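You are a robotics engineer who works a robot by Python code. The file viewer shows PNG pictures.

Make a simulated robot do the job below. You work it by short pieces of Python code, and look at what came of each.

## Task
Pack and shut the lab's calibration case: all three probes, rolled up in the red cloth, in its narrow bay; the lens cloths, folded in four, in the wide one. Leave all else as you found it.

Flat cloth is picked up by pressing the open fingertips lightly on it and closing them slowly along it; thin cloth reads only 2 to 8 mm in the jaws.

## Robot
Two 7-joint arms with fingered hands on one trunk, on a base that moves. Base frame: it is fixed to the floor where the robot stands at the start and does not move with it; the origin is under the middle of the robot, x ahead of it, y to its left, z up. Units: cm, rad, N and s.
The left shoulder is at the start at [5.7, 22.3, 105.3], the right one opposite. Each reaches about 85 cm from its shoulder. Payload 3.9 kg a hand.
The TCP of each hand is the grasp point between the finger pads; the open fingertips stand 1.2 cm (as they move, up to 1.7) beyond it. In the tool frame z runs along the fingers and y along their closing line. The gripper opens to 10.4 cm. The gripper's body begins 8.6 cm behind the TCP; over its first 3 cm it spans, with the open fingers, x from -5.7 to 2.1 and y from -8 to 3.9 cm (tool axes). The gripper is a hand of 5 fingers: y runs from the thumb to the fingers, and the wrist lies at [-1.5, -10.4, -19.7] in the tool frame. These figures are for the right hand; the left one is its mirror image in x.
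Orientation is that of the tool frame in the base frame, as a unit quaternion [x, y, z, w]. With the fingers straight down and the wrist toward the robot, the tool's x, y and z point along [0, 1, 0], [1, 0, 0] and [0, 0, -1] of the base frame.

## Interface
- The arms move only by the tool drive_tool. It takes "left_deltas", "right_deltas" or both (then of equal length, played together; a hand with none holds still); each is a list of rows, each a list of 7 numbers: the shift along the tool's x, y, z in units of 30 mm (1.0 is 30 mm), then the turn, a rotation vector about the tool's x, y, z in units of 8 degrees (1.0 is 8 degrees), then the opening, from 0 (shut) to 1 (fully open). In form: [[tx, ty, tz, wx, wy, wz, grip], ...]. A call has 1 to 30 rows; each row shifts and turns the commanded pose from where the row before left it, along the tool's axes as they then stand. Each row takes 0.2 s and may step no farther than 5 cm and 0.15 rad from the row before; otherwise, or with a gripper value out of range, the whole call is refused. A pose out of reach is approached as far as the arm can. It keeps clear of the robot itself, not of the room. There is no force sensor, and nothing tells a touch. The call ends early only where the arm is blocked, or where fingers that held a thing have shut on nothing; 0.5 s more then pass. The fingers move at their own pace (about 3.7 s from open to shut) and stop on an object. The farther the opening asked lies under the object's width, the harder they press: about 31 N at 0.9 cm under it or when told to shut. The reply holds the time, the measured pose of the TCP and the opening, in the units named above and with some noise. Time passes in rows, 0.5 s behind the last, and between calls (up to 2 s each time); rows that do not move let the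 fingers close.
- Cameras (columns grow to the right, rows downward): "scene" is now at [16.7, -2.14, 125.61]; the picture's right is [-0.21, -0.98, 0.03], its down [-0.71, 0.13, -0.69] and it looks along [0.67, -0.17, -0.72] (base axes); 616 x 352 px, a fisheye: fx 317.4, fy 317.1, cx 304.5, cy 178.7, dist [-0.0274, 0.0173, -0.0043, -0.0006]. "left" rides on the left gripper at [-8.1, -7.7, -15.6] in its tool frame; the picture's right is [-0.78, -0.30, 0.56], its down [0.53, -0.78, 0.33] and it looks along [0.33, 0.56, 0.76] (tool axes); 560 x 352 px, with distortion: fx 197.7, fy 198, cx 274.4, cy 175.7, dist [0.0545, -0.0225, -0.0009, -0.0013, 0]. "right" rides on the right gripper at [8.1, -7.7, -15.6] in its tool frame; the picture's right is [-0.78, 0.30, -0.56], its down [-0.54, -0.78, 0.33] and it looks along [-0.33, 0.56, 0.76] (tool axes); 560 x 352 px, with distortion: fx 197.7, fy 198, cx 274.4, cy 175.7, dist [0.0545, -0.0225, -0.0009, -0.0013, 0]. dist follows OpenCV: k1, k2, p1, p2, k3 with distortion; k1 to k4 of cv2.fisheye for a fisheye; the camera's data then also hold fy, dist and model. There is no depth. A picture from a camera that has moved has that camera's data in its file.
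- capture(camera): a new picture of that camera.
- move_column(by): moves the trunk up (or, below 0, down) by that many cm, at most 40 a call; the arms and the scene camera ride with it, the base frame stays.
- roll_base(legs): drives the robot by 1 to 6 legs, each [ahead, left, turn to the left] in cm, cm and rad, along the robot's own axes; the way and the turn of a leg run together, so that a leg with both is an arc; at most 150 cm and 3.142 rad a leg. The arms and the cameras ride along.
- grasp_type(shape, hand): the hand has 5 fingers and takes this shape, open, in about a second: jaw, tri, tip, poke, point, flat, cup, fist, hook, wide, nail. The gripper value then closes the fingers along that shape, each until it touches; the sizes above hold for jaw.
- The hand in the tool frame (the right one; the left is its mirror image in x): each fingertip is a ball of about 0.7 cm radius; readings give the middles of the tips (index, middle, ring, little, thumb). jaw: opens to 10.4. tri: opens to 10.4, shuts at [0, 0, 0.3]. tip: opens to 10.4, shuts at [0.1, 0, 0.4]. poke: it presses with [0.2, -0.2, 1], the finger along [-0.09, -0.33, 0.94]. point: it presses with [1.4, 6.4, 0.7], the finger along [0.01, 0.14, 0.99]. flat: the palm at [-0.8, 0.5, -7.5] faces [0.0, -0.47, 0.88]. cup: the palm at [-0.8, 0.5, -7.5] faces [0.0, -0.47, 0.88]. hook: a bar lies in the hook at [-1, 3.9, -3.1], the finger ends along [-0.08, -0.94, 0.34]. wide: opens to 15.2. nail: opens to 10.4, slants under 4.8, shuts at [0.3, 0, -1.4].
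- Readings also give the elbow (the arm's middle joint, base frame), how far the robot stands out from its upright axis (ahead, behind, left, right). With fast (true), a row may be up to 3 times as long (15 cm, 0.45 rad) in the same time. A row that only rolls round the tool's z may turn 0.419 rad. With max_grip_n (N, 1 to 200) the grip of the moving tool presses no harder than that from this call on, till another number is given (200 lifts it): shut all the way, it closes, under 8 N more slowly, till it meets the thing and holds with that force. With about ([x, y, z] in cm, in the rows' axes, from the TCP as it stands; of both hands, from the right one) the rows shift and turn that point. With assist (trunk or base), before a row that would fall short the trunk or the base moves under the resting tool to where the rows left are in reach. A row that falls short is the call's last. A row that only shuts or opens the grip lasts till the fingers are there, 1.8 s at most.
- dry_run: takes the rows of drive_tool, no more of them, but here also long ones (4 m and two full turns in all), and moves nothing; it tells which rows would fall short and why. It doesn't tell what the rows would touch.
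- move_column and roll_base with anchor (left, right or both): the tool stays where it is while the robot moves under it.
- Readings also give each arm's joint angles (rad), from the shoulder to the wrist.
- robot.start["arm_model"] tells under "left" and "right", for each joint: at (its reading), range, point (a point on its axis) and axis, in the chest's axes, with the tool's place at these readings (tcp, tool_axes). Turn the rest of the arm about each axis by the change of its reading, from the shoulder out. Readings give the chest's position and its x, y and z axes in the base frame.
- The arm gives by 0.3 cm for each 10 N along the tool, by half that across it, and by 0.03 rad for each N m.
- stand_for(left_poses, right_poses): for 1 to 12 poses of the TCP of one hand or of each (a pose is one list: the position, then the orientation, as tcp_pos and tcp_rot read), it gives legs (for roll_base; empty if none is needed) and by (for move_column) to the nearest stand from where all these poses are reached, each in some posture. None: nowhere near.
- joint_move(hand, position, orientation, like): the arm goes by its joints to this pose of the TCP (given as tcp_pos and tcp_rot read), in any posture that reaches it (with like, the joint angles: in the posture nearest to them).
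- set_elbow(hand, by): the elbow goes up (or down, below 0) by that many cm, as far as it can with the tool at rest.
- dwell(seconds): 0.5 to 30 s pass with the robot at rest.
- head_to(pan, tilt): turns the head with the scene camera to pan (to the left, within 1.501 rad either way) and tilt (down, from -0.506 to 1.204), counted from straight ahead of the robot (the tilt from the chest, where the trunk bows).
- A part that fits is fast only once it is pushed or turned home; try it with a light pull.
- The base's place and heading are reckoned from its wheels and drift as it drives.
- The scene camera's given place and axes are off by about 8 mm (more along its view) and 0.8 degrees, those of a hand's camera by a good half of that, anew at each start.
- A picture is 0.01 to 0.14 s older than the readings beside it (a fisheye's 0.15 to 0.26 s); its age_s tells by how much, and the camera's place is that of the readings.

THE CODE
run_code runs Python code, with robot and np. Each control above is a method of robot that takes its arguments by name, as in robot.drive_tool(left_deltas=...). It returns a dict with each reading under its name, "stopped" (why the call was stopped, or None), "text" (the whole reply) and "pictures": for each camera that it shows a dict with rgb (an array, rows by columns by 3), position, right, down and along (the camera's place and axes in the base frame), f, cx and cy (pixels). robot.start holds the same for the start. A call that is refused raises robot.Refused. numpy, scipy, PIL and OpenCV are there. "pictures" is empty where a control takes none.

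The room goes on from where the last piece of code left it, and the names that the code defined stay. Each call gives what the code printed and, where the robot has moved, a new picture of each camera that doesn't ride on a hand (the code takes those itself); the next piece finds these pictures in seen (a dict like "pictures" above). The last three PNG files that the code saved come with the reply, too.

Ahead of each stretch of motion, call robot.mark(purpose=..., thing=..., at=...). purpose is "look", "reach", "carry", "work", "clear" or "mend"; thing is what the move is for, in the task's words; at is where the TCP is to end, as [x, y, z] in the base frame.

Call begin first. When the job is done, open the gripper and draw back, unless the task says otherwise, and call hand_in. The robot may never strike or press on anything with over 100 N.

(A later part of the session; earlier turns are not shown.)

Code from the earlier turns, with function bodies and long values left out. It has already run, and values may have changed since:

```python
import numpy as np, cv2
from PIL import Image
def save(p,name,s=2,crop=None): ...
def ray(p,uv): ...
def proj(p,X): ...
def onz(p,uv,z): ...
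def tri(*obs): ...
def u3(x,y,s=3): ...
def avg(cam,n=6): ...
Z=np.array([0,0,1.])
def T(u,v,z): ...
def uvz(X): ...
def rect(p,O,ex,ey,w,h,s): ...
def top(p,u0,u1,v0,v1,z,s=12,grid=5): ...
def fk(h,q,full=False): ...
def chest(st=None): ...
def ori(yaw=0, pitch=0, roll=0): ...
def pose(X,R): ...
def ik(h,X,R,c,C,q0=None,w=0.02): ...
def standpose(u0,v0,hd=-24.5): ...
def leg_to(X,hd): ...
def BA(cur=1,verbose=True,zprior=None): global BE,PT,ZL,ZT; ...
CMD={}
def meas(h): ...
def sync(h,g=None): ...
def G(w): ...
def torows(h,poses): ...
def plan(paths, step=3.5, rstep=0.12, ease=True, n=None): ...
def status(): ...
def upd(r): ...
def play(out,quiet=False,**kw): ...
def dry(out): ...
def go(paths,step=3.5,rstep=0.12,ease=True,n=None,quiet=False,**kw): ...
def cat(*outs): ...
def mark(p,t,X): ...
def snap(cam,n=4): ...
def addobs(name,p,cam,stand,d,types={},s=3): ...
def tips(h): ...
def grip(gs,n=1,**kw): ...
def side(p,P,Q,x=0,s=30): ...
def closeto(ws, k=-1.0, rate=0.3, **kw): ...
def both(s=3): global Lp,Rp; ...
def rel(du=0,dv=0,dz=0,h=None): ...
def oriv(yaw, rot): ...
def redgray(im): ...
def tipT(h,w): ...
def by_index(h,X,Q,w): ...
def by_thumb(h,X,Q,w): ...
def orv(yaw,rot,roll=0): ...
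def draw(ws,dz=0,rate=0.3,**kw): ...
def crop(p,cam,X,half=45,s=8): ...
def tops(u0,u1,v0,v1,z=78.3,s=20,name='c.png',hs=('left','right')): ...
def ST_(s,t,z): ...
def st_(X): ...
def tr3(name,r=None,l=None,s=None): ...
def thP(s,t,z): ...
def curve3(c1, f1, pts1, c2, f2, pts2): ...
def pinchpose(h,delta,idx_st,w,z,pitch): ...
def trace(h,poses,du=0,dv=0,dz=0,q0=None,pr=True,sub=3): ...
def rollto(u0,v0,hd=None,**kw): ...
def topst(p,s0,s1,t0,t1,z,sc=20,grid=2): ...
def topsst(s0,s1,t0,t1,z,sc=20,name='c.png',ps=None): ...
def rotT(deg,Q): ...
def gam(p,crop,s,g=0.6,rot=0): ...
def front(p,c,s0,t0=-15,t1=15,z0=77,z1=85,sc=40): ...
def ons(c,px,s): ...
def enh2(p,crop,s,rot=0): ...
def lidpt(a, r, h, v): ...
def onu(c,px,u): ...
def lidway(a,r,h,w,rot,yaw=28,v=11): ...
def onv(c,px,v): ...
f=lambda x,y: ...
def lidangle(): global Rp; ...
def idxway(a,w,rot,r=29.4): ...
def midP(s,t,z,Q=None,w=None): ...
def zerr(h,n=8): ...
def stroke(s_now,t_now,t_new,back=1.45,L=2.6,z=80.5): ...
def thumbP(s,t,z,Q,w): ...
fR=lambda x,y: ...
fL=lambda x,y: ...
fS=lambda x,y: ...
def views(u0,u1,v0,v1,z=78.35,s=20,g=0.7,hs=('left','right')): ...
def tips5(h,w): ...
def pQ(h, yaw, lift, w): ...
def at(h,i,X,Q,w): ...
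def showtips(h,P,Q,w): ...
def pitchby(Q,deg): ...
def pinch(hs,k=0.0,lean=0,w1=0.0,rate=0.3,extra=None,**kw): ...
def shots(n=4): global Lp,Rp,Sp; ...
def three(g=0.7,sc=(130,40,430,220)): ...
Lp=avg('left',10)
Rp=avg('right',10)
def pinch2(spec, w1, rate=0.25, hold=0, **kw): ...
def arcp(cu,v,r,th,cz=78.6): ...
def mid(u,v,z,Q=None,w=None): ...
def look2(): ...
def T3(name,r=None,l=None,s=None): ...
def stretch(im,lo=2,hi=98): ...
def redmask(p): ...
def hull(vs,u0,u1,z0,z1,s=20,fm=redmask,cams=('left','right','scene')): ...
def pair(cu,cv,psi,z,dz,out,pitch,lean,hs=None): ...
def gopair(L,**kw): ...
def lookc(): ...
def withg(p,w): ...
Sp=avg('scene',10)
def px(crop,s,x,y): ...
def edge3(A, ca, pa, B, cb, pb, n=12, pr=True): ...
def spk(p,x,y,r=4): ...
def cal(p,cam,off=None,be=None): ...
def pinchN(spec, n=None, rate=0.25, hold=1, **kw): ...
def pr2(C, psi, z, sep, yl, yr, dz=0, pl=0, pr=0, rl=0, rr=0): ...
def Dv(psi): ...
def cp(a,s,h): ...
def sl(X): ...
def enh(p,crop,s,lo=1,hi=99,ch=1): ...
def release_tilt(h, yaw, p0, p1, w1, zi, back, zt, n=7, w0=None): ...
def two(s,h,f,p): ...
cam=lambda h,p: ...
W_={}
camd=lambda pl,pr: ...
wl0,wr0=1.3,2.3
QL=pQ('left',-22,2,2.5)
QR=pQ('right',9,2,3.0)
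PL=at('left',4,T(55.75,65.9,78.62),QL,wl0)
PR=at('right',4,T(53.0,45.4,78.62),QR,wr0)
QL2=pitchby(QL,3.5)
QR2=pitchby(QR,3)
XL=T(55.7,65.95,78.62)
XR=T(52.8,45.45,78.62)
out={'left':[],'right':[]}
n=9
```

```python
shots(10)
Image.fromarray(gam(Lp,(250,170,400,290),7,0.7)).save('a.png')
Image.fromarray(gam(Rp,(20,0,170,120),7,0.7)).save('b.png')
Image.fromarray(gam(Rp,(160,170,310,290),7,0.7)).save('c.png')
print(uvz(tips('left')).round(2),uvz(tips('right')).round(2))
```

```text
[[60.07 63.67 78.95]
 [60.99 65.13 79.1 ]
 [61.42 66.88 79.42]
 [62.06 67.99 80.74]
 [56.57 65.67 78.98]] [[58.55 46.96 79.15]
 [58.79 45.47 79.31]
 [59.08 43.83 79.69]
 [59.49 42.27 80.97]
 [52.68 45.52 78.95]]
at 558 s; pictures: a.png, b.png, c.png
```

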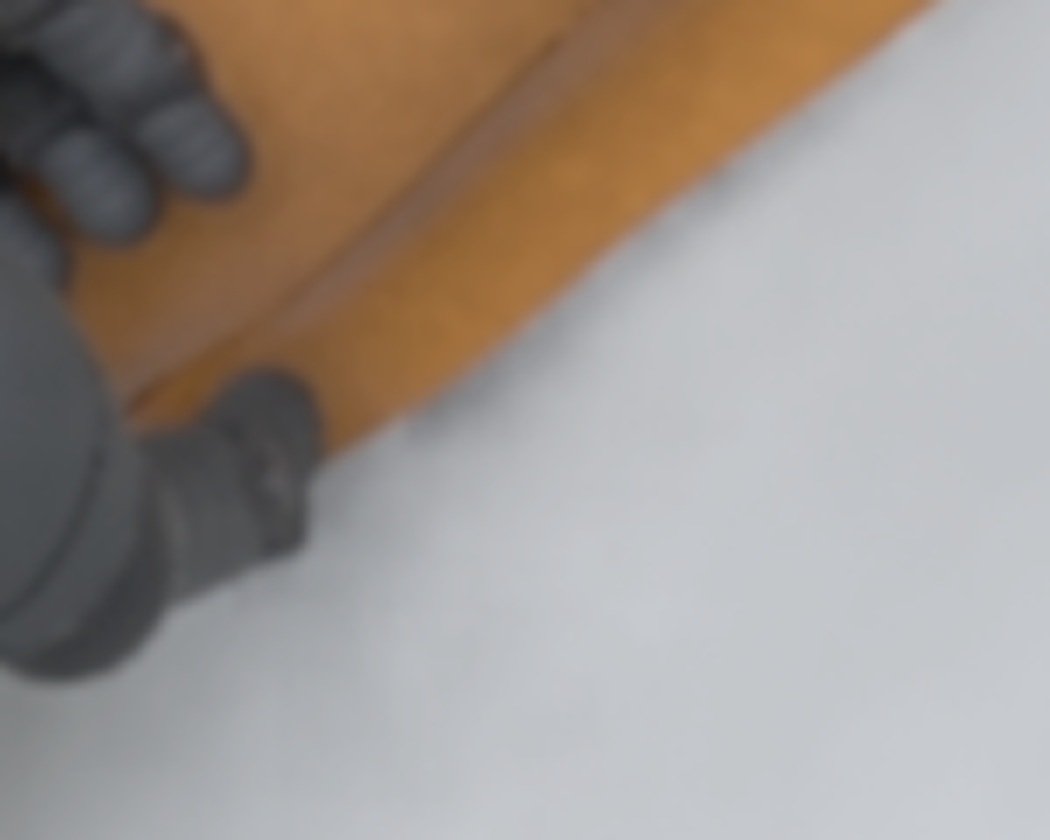

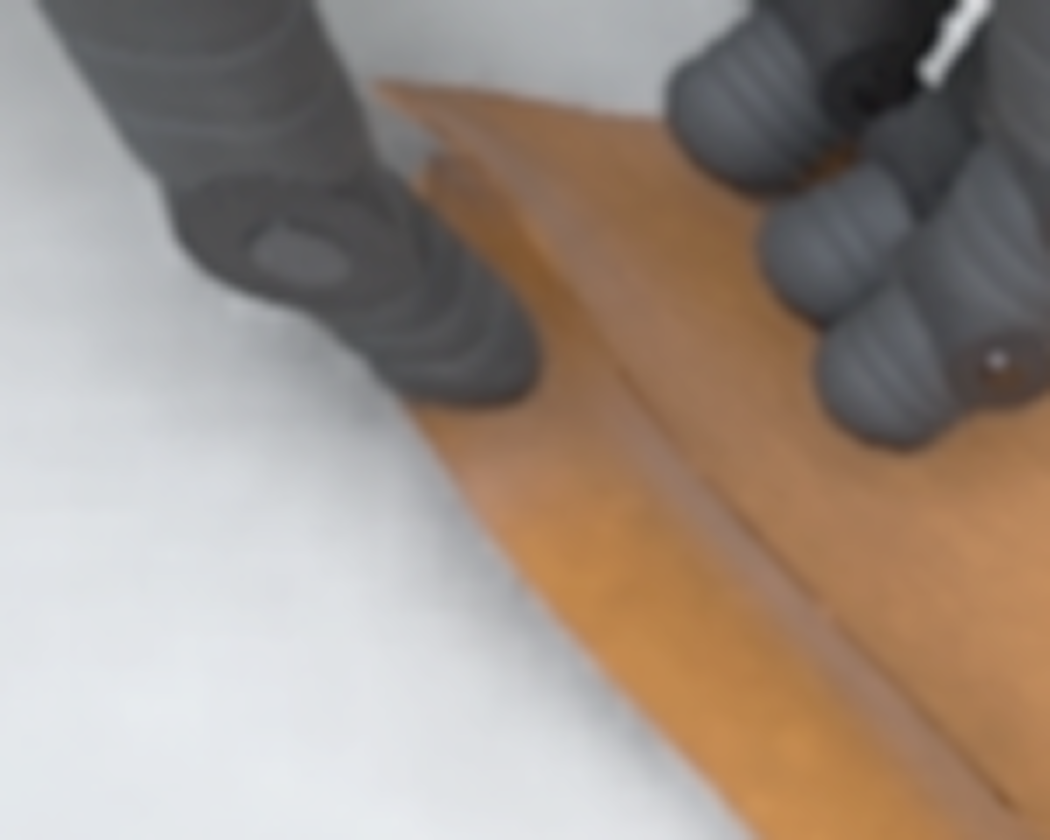

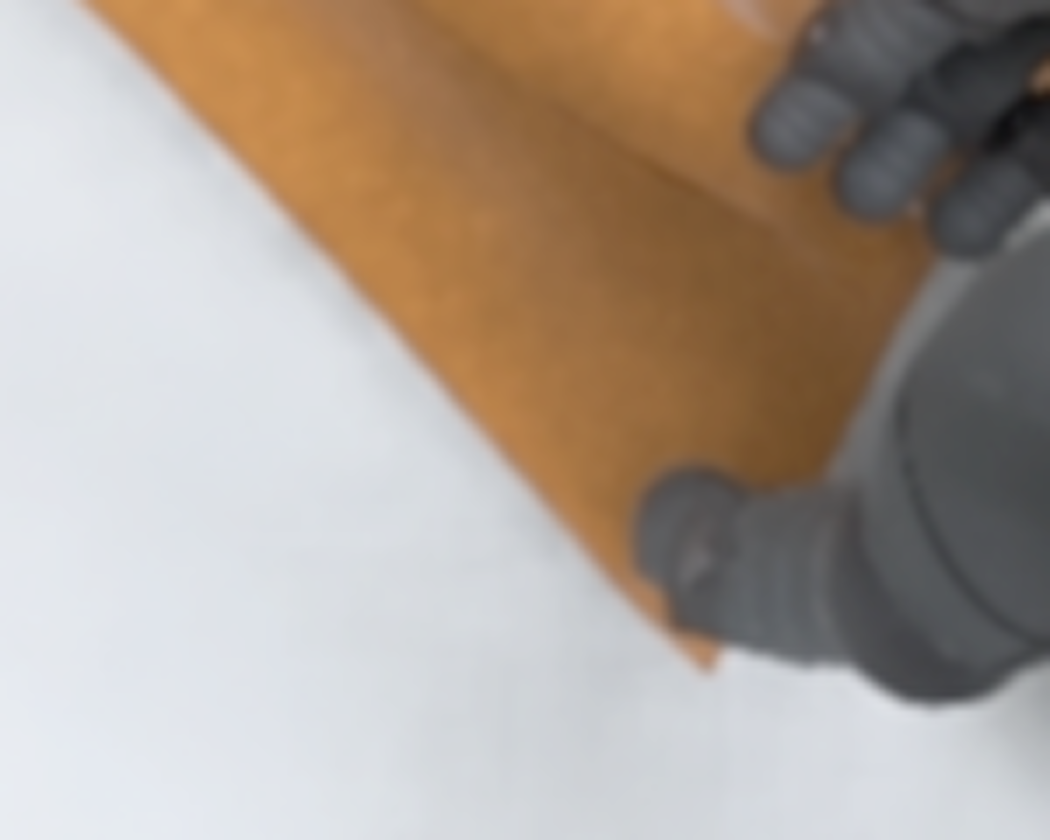

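```python
out={'left':[],'right':[]}; n=8
for h,X,w0,w1,yaw,dzf in(('left',XL+T(0.3,-0.1,0.03),4.1,7.2,-22,0.0),('right',XR+Z*0.08,4.3,6.6,9,0.2)):
    for i in range(1,n+1):
        w=w0+(w1-w0)*i/n; Qq=pitchby(pQ(h,yaw,2,w),np.degrees(dzf/(w+1.5)))
        out[h].append((at(h,4,X,Qq,w),Qq,G(w)))
    out[h]+= [out[h][-1]]; showtips(h,out[h][-1][0],out[h][-1][1],w1)
play(out)
shots(2);shots(4); views(46,72,40,72,78.5,30,0.8); print(uvz(tips('left')).round(2),uvz(tips('right')).round(2))
```

```text
left [60.05 64.2  79.  ] [[63.8, 62.0, 78.6], [64.5, 63.6, 78.7], [65.1, 65.1, 79.1], [65.9, 66.3, 80.4], [56.0, 65.9, 78.6]]
right [56.81 46.1  79.15] [[60.7, 47.3, 78.9], [61.0, 45.6, 79.0], [61.2, 44.0, 79.4], [61.7, 42.7, 80.7], [52.8, 45.4, 78.7]]
left at [60.08 64.31 79.31] err [0.03 0.1  0.31] rot [-0.3 -0.1  0.1] w 5.28 q [ 1.49  0.89 -1.49  2.05  0.86 -1.11  0.9 ] elb [ 36.  96. 100.]
right at [56.86 46.2  79.39] err [0.05 0.1  0.24] rot [ 0.2  0.2 -0.3] w 6.73 q [ 1.51  0.5  -1.56  2.06  0.67 -1.5   1.42] elb [44. 13. 99.]
chest [ 10.79  49.59 105.95] clock 559.9
[[62.83 62.61 78.94]
 [64.16 63.85 79.04]
 [64.63 65.49 79.53]
 [65.33 66.65 80.74]
 [57.47 65.33 78.96]] [[60.65 47.39 79.12]
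 [60.99 45.68 79.17]
 [61.2  44.03 79.7 ]
 [61.71 42.56 80.86]
 [52.6  45.52 79.  ]]
at 561 s; pictures: scene, a.png, b.png, c.png
```

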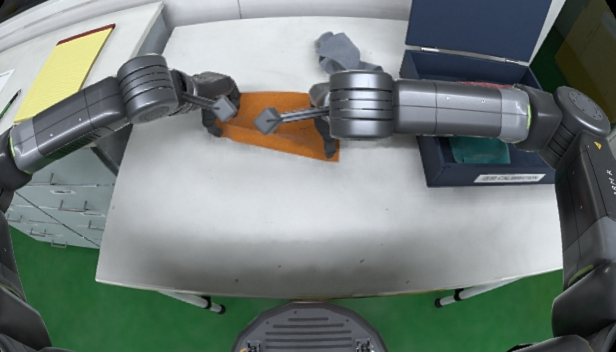

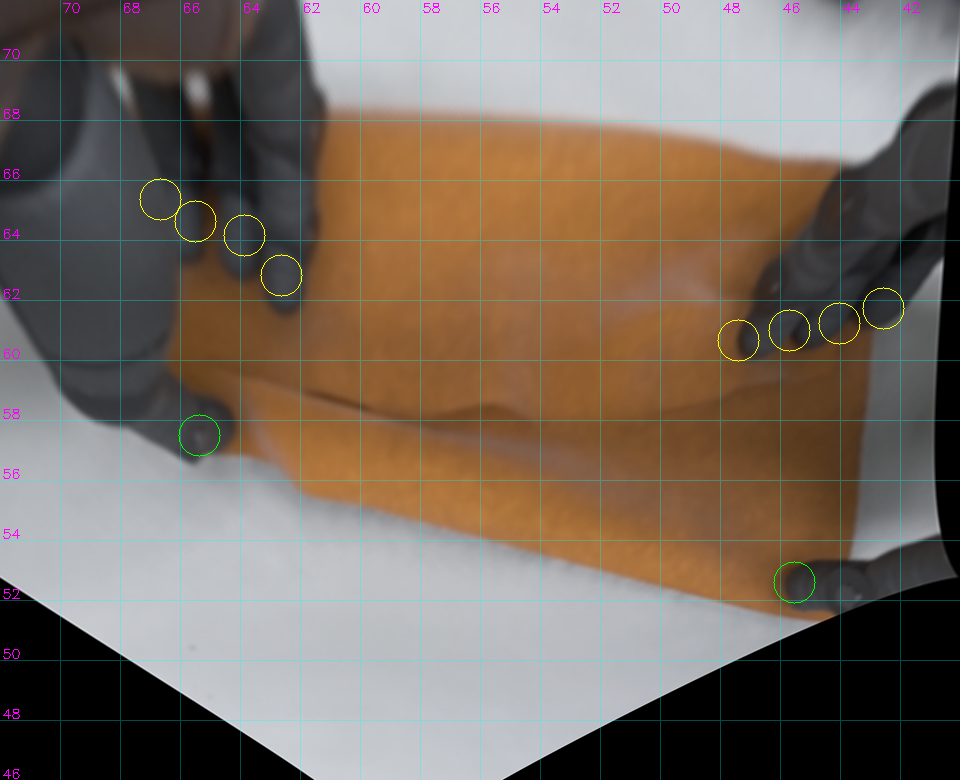

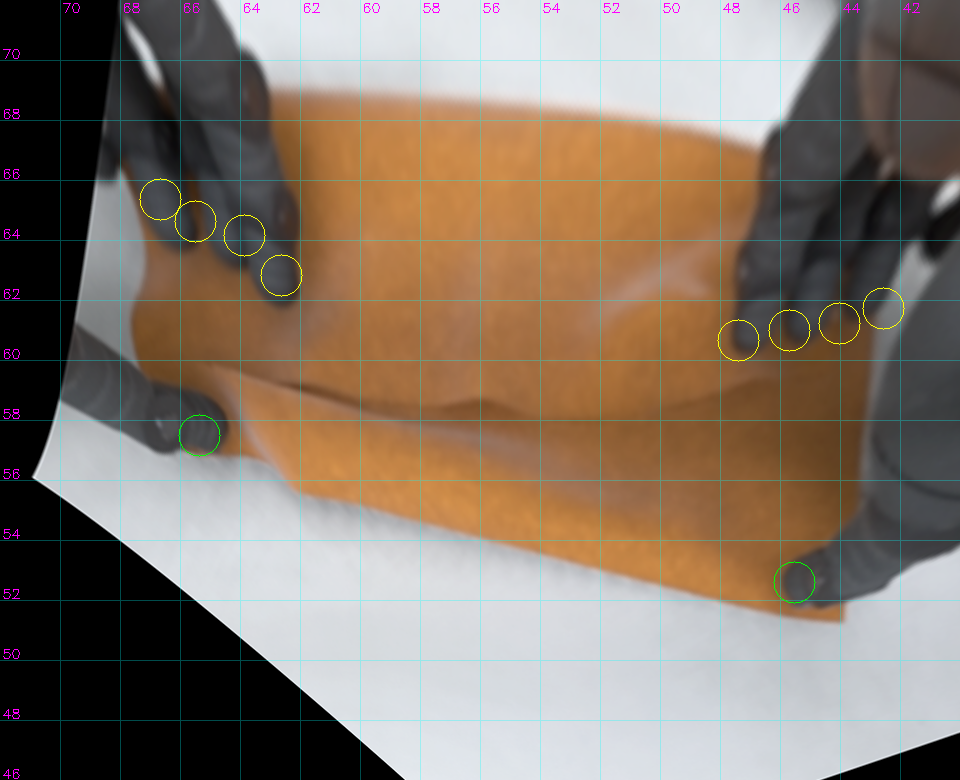

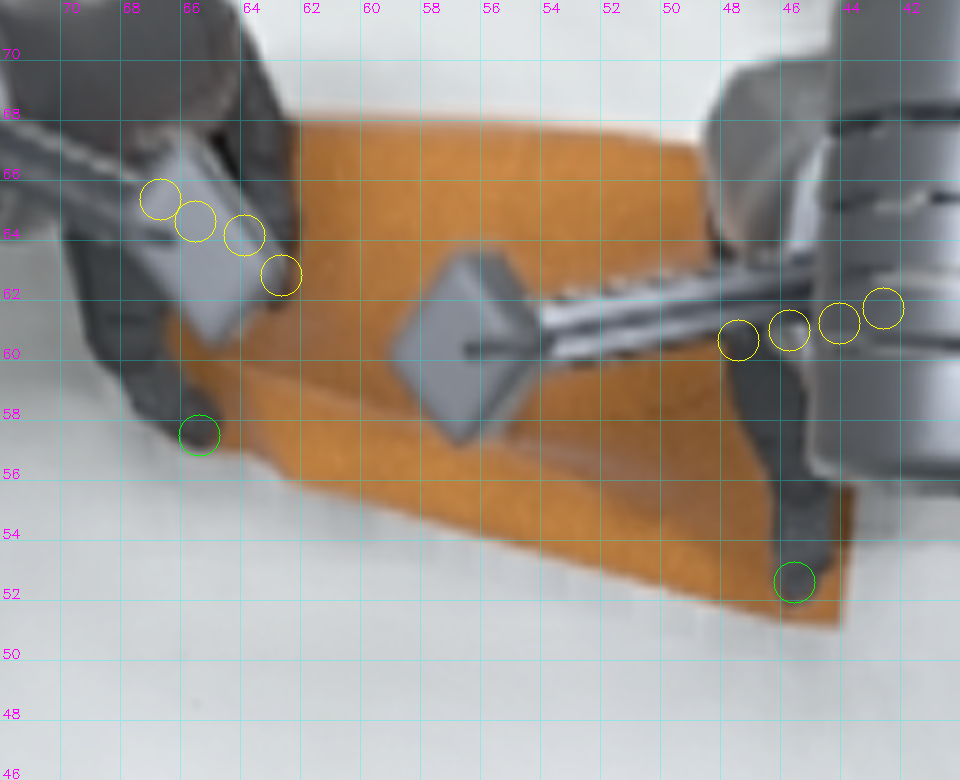

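```python
w=3.9; Qa=pitchby(pQ('right',9,3,6.6),8); Qb=pitchby(pQ('right',9,3,w),10); Qc=pQ('right',9,3,w); X=XR+Z*0.02
PLh=T(56.5,65,83.5)
go({'right':[(at('right',4,X+Z*0.15,Qa,6.6),Qa,None),(at('right',4,X+Z*0.15,Qb,w),Qb,G(w)),(at('right',4,X,Qc,w),Qc,None)],
    'left':[(rel(-0.3,0,1.5,'left'),None,G(5.3)),(rel(-2,0.4,3.5,'left'),None,G(4)),(PLh,ori(-30),G(3))]},n=9,ease=False,quiet=True)
shots(2); views(46,72,40,72,78.5,30,0.8); print(uvz(tips('right')).round(2))
```

```text
[[58.16 47.02 78.95]
 [58.53 45.36 79.08]
 [58.7  43.77 79.56]
 [59.06 42.29 80.86]
 [52.91 45.6  79.  ]]
at 563 s; pictures: scene, a.png, b.png, c.png
```

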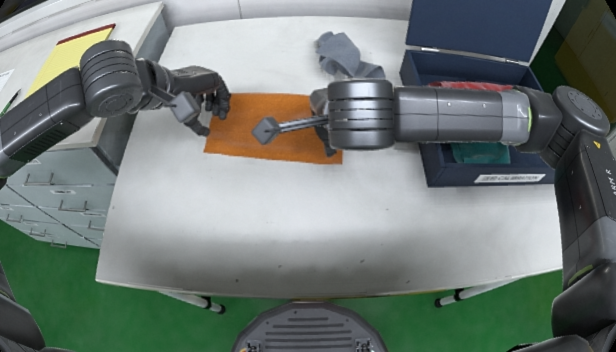

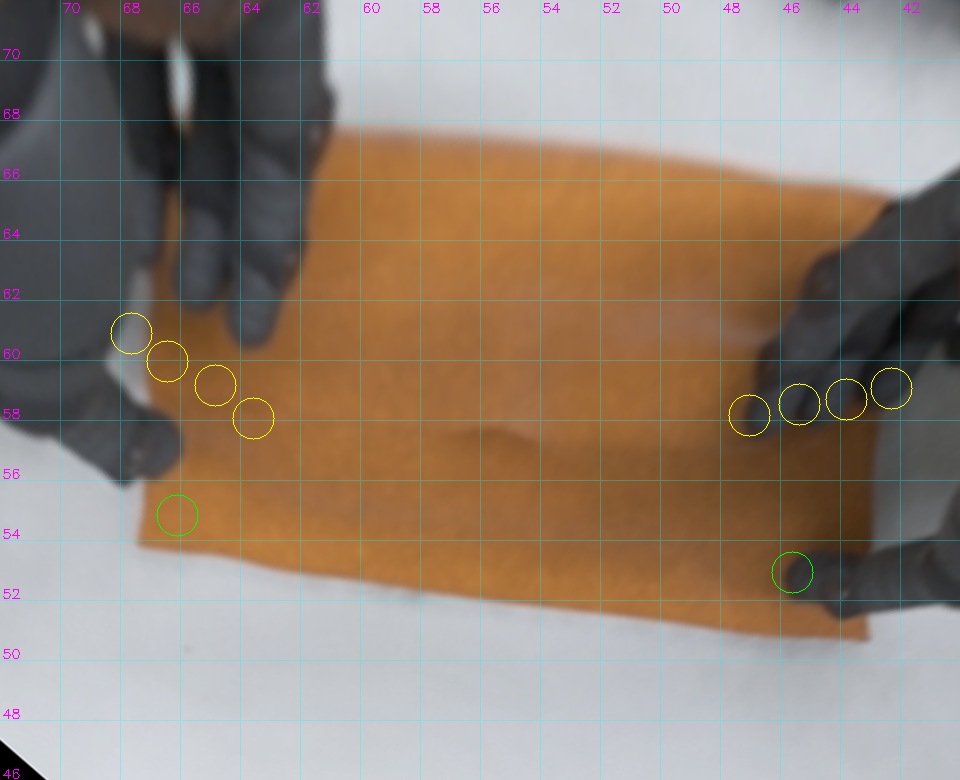

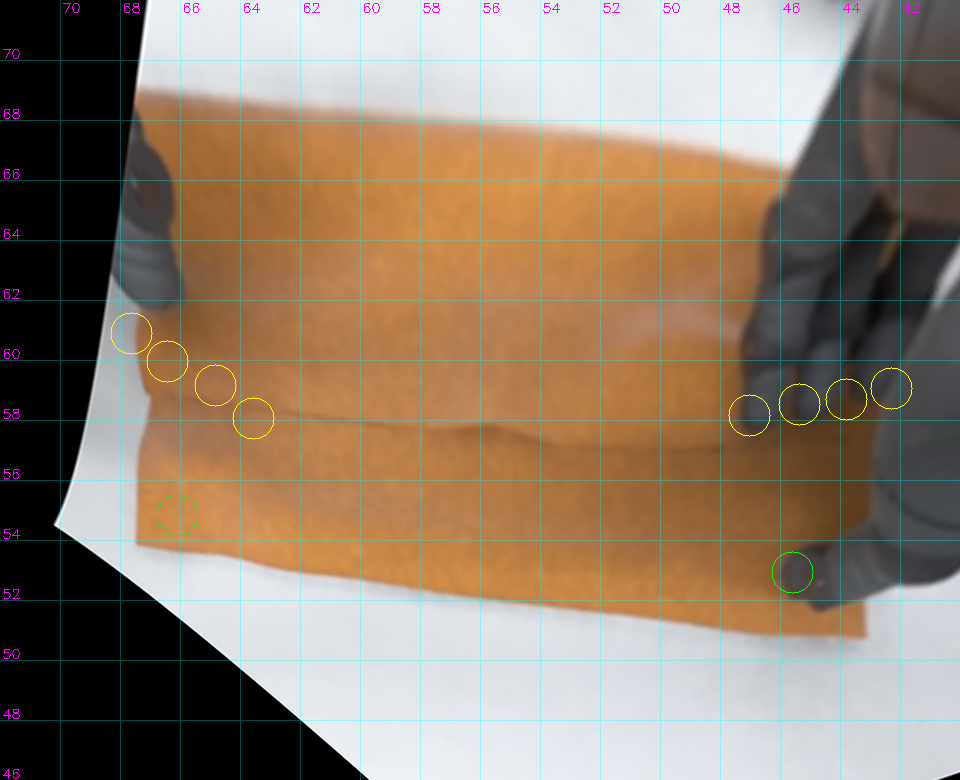

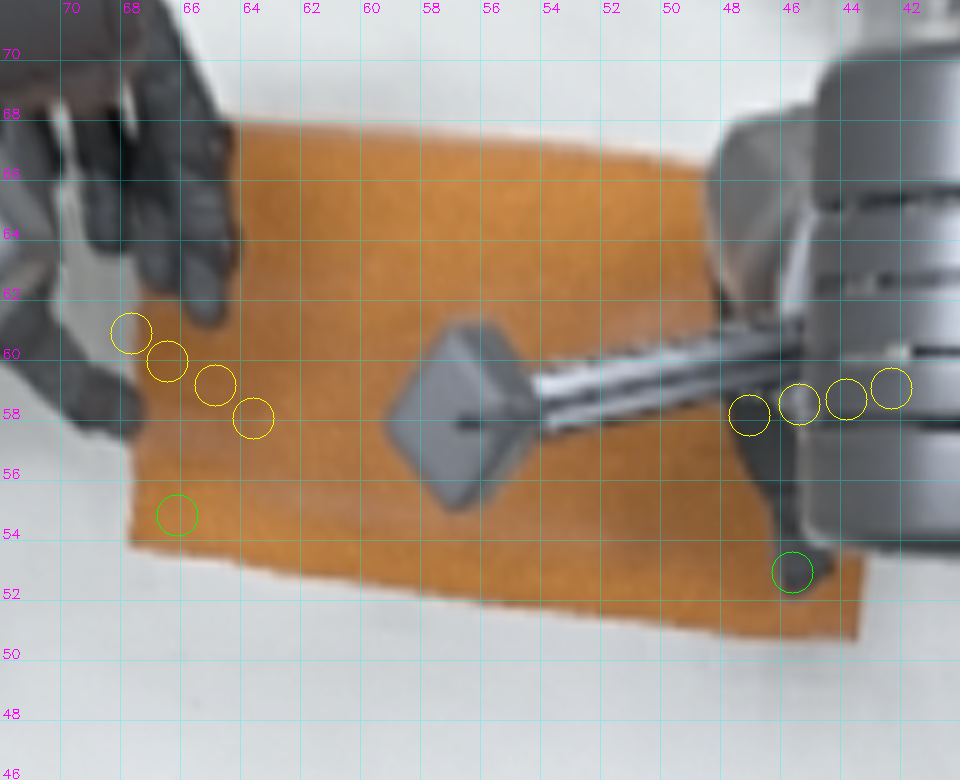

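```python
wl,wr=3.2,3.8
QL=pQ('left',-20,4,wl); QR=pQ('right',10,4,wr)
PL=at('left',4,T(54.55,65.75,78.6),QL,wl); PR=at('right',4,T(51.9,45.1,78.6),QR,wr)
showtips('left',PL,QL,wl); showtips('right',PR,QR,wr); print(camd((PL,QL),(PR,QR)))
go({'left':[(PL+Z*2.5,QL,G(wl)),(PL+Z*1.2,QL,G(wl)),(PL,QL,G(wl))],'right':[(rel(0,0,1.3,'right'),None,None),(PR+Z*1.2,QR,G(wr)),(PR,QR,G(wr))]},n=6,ease=False,quiet=True)
shots(2); views(46,72,40,72,78.5,30,0.8); print(uvz(tips('left')).round(2),uvz(tips('right')).round(2))
```

```text
left [56.77 64.92 78.96] [[58.7, 63.6, 78.6], [59.3, 65.2, 78.7], [59.9, 66.7, 79.2], [60.6, 67.9, 80.5], [54.6, 65.8, 78.6]]
right [54.53 45.58 78.96] [[57.0, 46.6, 78.6], [57.3, 44.9, 78.7], [57.6, 43.3, 79.2], [58.0, 42.0, 80.5], [51.9, 45.1, 78.6]]
6.0
[[58.77 63.64 78.99]
 [59.36 65.17 79.03]
 [59.87 66.86 79.57]
 [60.51 68.14 80.9 ]
 [54.59 65.88 78.9 ]] [[57.04 46.69 78.96]
 [57.33 45.02 79.11]
 [57.71 43.46 79.61]
 [58.09 42.01 80.94]
 [52.03 45.26 79.07]]
at 565 s; pictures: scene, a.png, b.png, c.png
```

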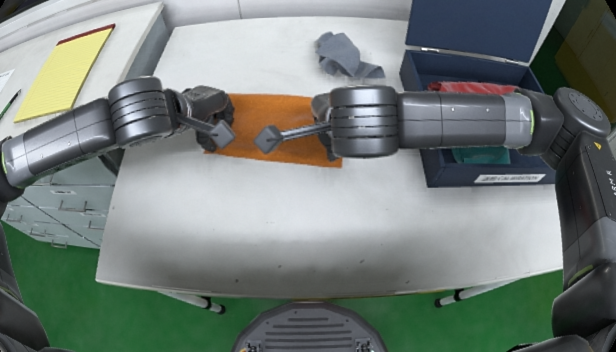

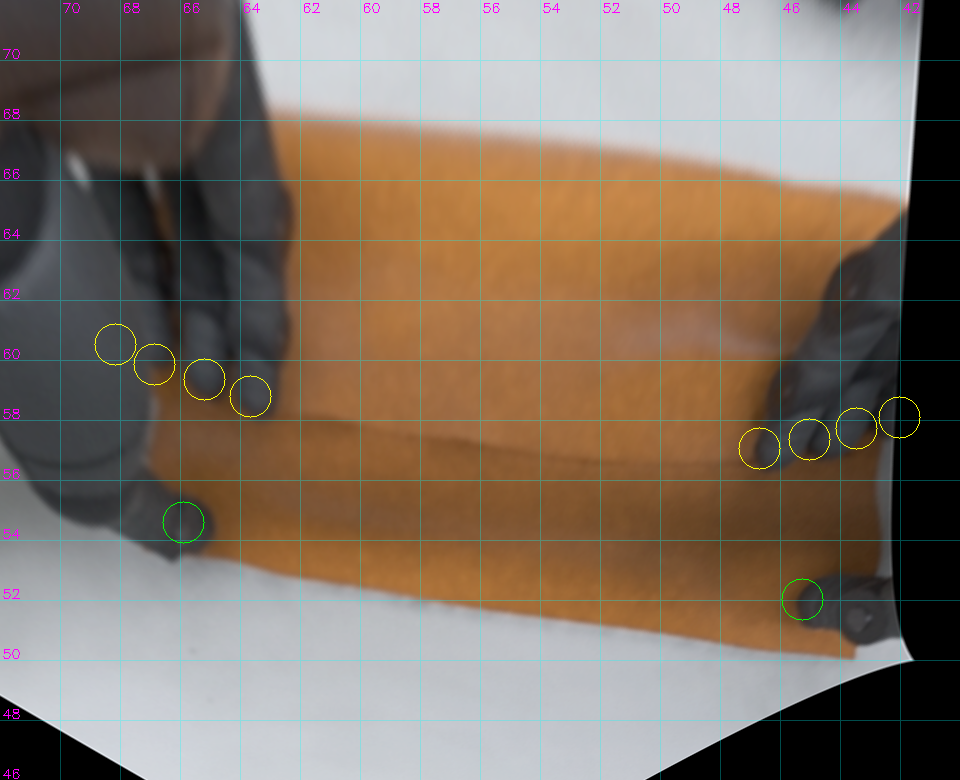

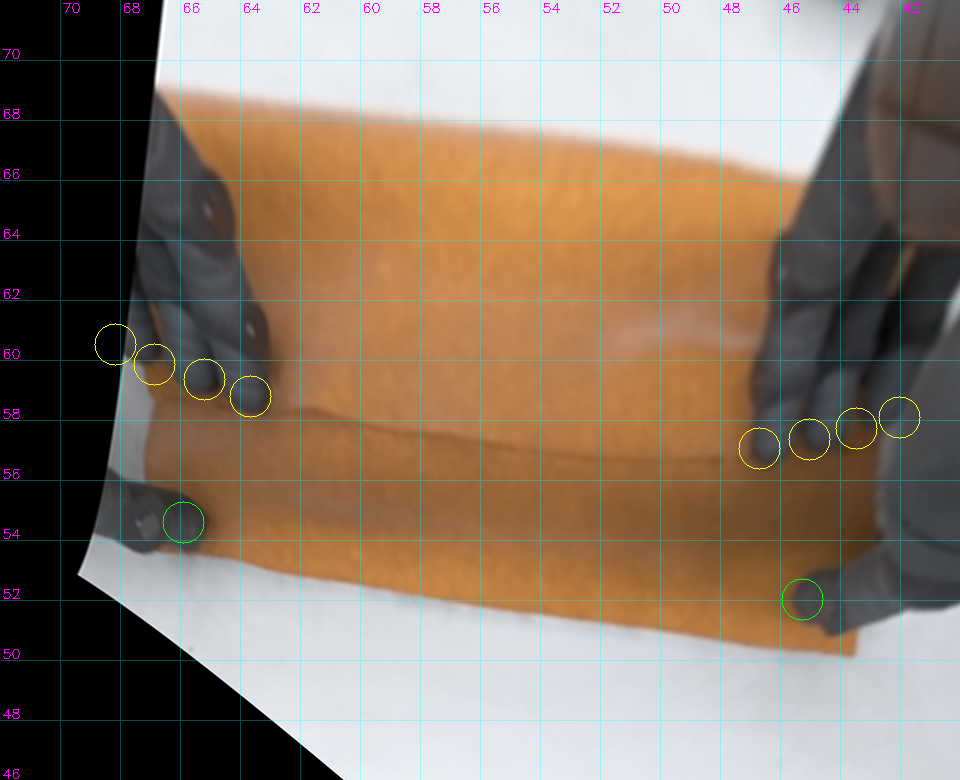

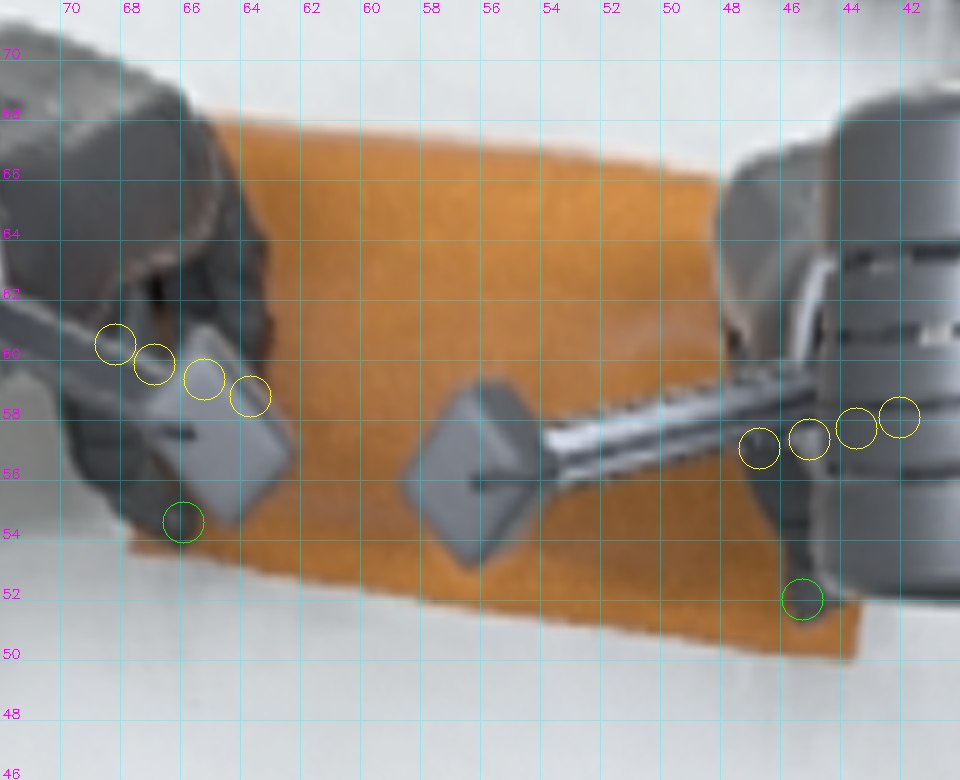

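```python
pinchN({'left':(-0.8,0,0.05),'right':(-0.8,0,0.05)},rate=0.3,max_grip_n=15)
go({'left':[(rel(0,0.2,7,'left'),ori(-21),None)],'right':[(rel(1.0,0,7,'right'),ori(15),None)]},step=1.6)
shots(4); three(0.8,(160,70,380,200))
```

```text
left at [55.64 65.35 79.29] err [ 0.07 -0.01  0.28] rot [-0.2  0.1 -0.2] w 0.72 q [ 1.47  0.96 -1.5   2.24  0.75 -1.2   1.02] elb [ 34.  98. 100.]
right at [53.1  45.52 79.26] err [0.08 0.2  0.25] rot [0.4 0.1 0. ] w 1.07 q [ 1.52  0.51 -1.59  2.19  0.67 -1.59  1.48] elb [44. 13. 99.]
chest [ 10.85  49.57 105.87] clock 567.7
left at [55.54 65.66 86.14] err [-0.02  0.1   0.13] rot [-0.1 -0.1  0.1] w 0.68 q [ 1.62  1.   -1.41  2.23  1.05 -1.24  0.92] elb [ 34.  98. 103.]
right at [54.02 45.4  85.99] err [-0.01  0.08 -0.02] rot [ 0.1 -0.2  0. ] w 0.29 q [ 1.62  0.57 -1.43  2.19  0.9  -1.53  1.32] elb [ 43.  11. 102.]
chest [ 10.88  49.59 105.92] clock 569.8
at 570 s; pictures: scene, a.png, b.png, c.png
```

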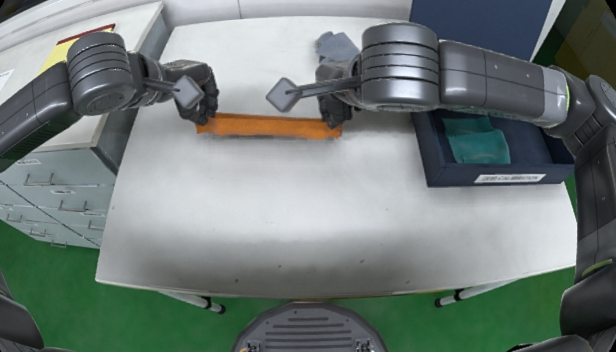

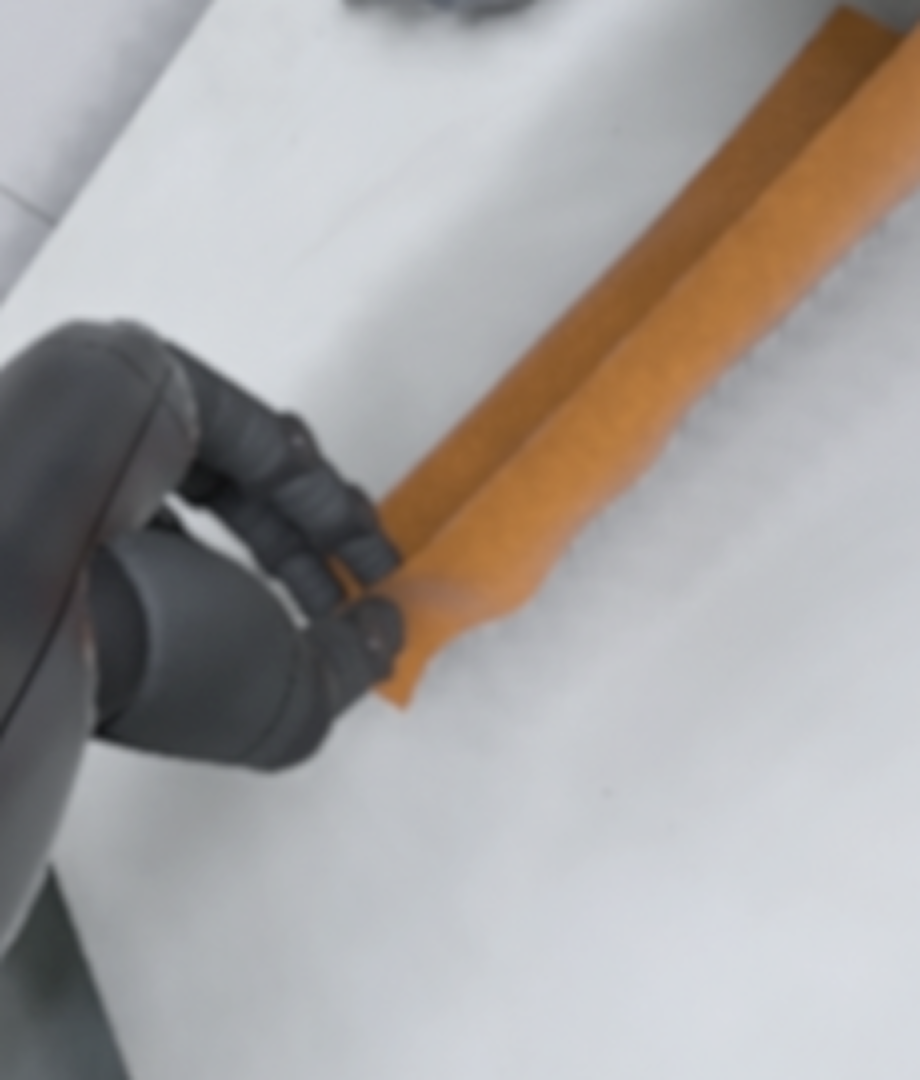

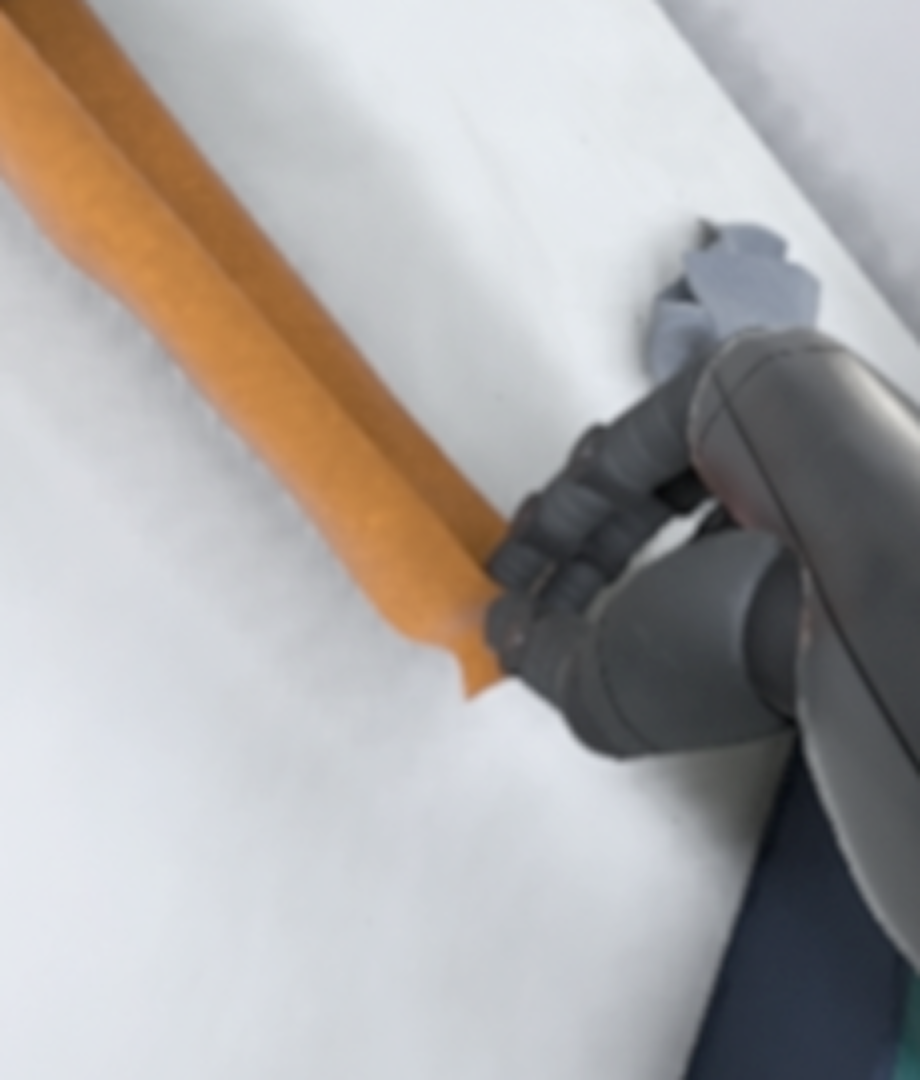

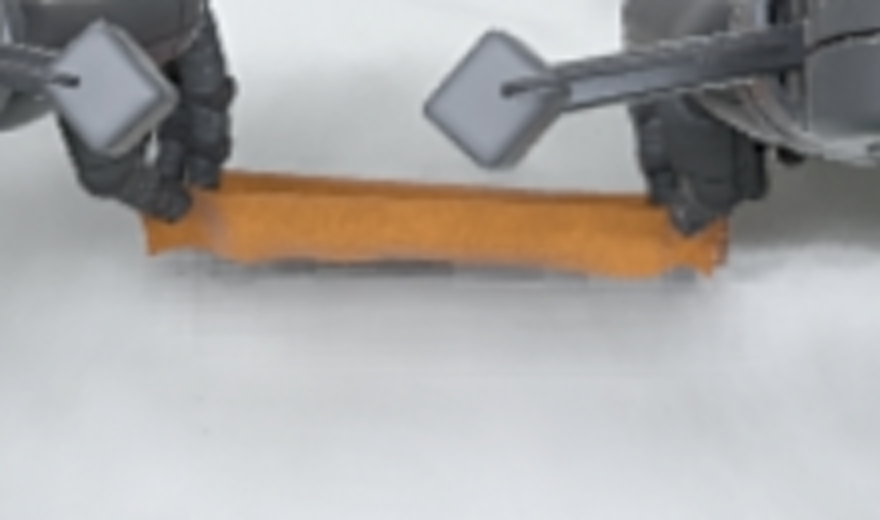

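```python
L=[pr2((53,55.6),88,94,19.9,-21,17),pr2((49,56),90,102.5,19.8,-20,20)]
c_now,C_now=chest()
for h in('left','right'): print(trace(h,[(CMD[h][0],CMD[h][1])]+[p[h][:2] for p in L],pr=False))
print([camd(p['left'],p['right']) for p in L])
gopair(L,step=2.5)
shots(4); shots(4); save(Sp,'a.png',2); save(Lp,'b.png',2); save(Rp,'c.png',2)
```

```text
(np.float64(0.0), np.float64(0.23))
(np.float64(0.0), np.float64(0.28))
[9.6, 9.8]
left at [ 48.94  66.04 102.59] err [-0.06  0.14  0.09] rot [-0.1 -0.2 -0.3] w 0.68 q [ 1.97  0.99 -1.16  2.28  1.54 -1.57  0.95] elb [ 33.  98. 111.]
right at [ 48.96  46.1  102.5 ] err [-0.04  0.    0.  ] rot [-0.1  0.  -0.3] w 0.29 q [ 1.94  0.51 -1.15  2.16  1.38 -1.73  1.26] elb [ 43.  13. 112.]
chest [ 10.76  49.61 106.06] clock 572.3
at 573 s; pictures: scene, a.png, b.png, c.png
```

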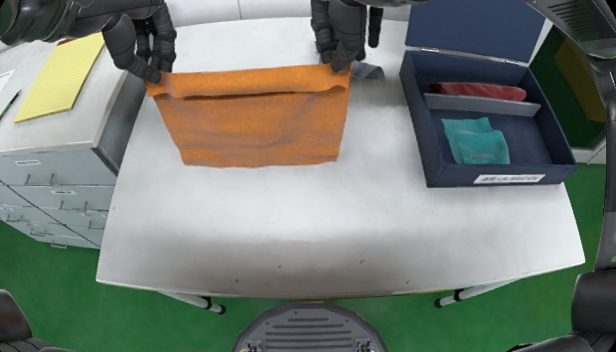

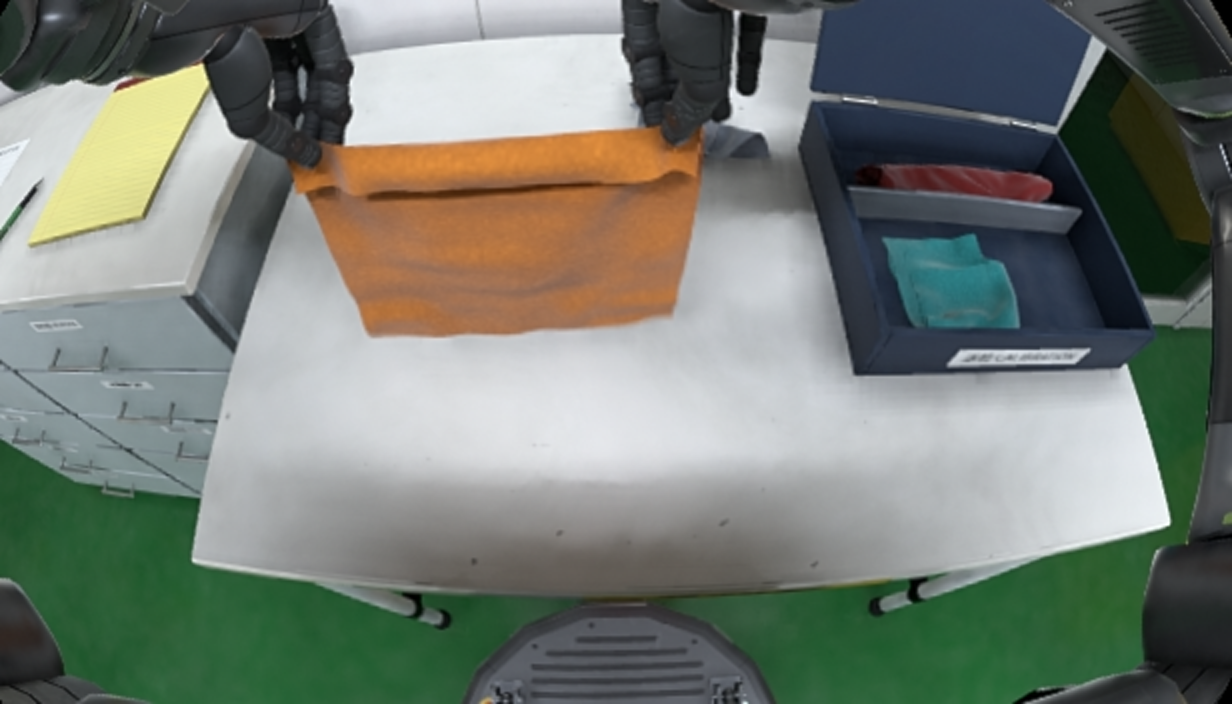

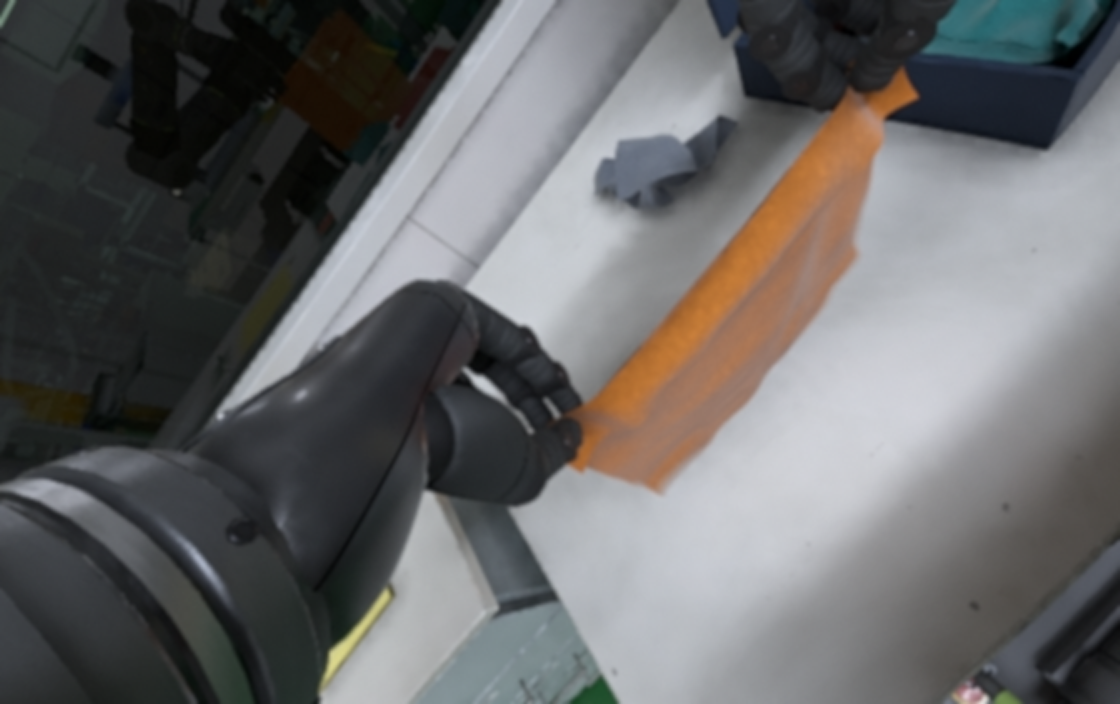

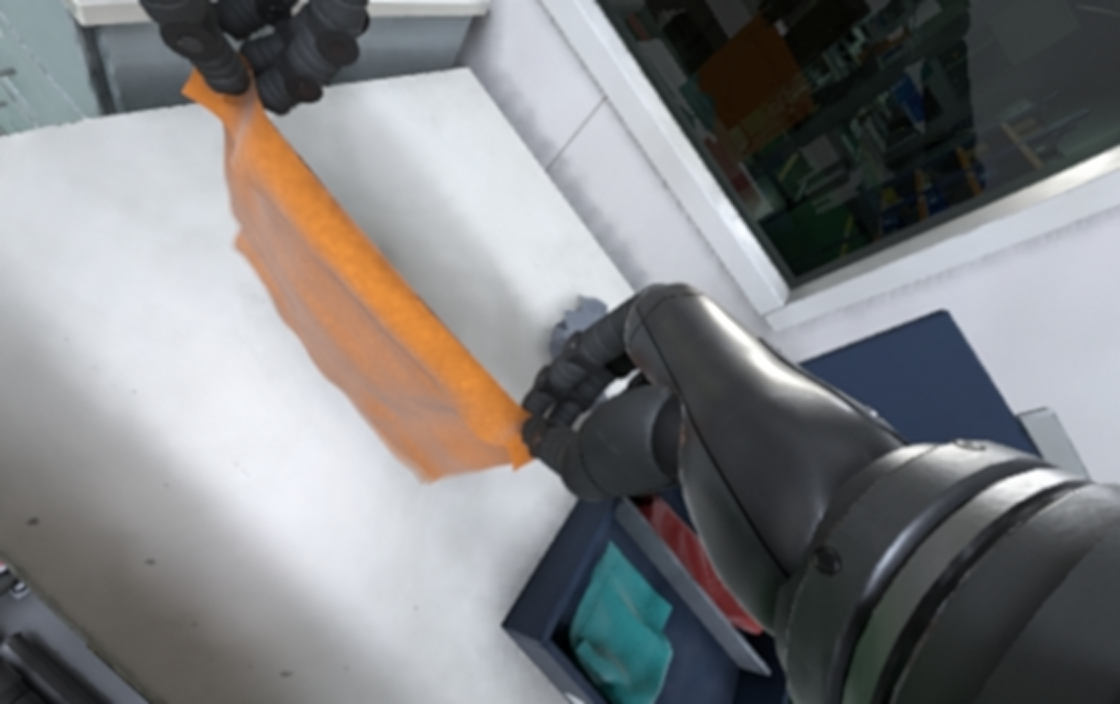

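```python
shots(3)
Image.fromarray(gam(Lp,(270,20,480,260),5,0.8)).save('a.png')
Image.fromarray(gam(Rp,(80,20,290,260),5,0.8)).save('b.png')
Image.fromarray(gam(Sp,(135,50,365,180),5,0.8)).save('c.png')
```

```text
at 575 s; pictures: a.png, b.png, c.png
```

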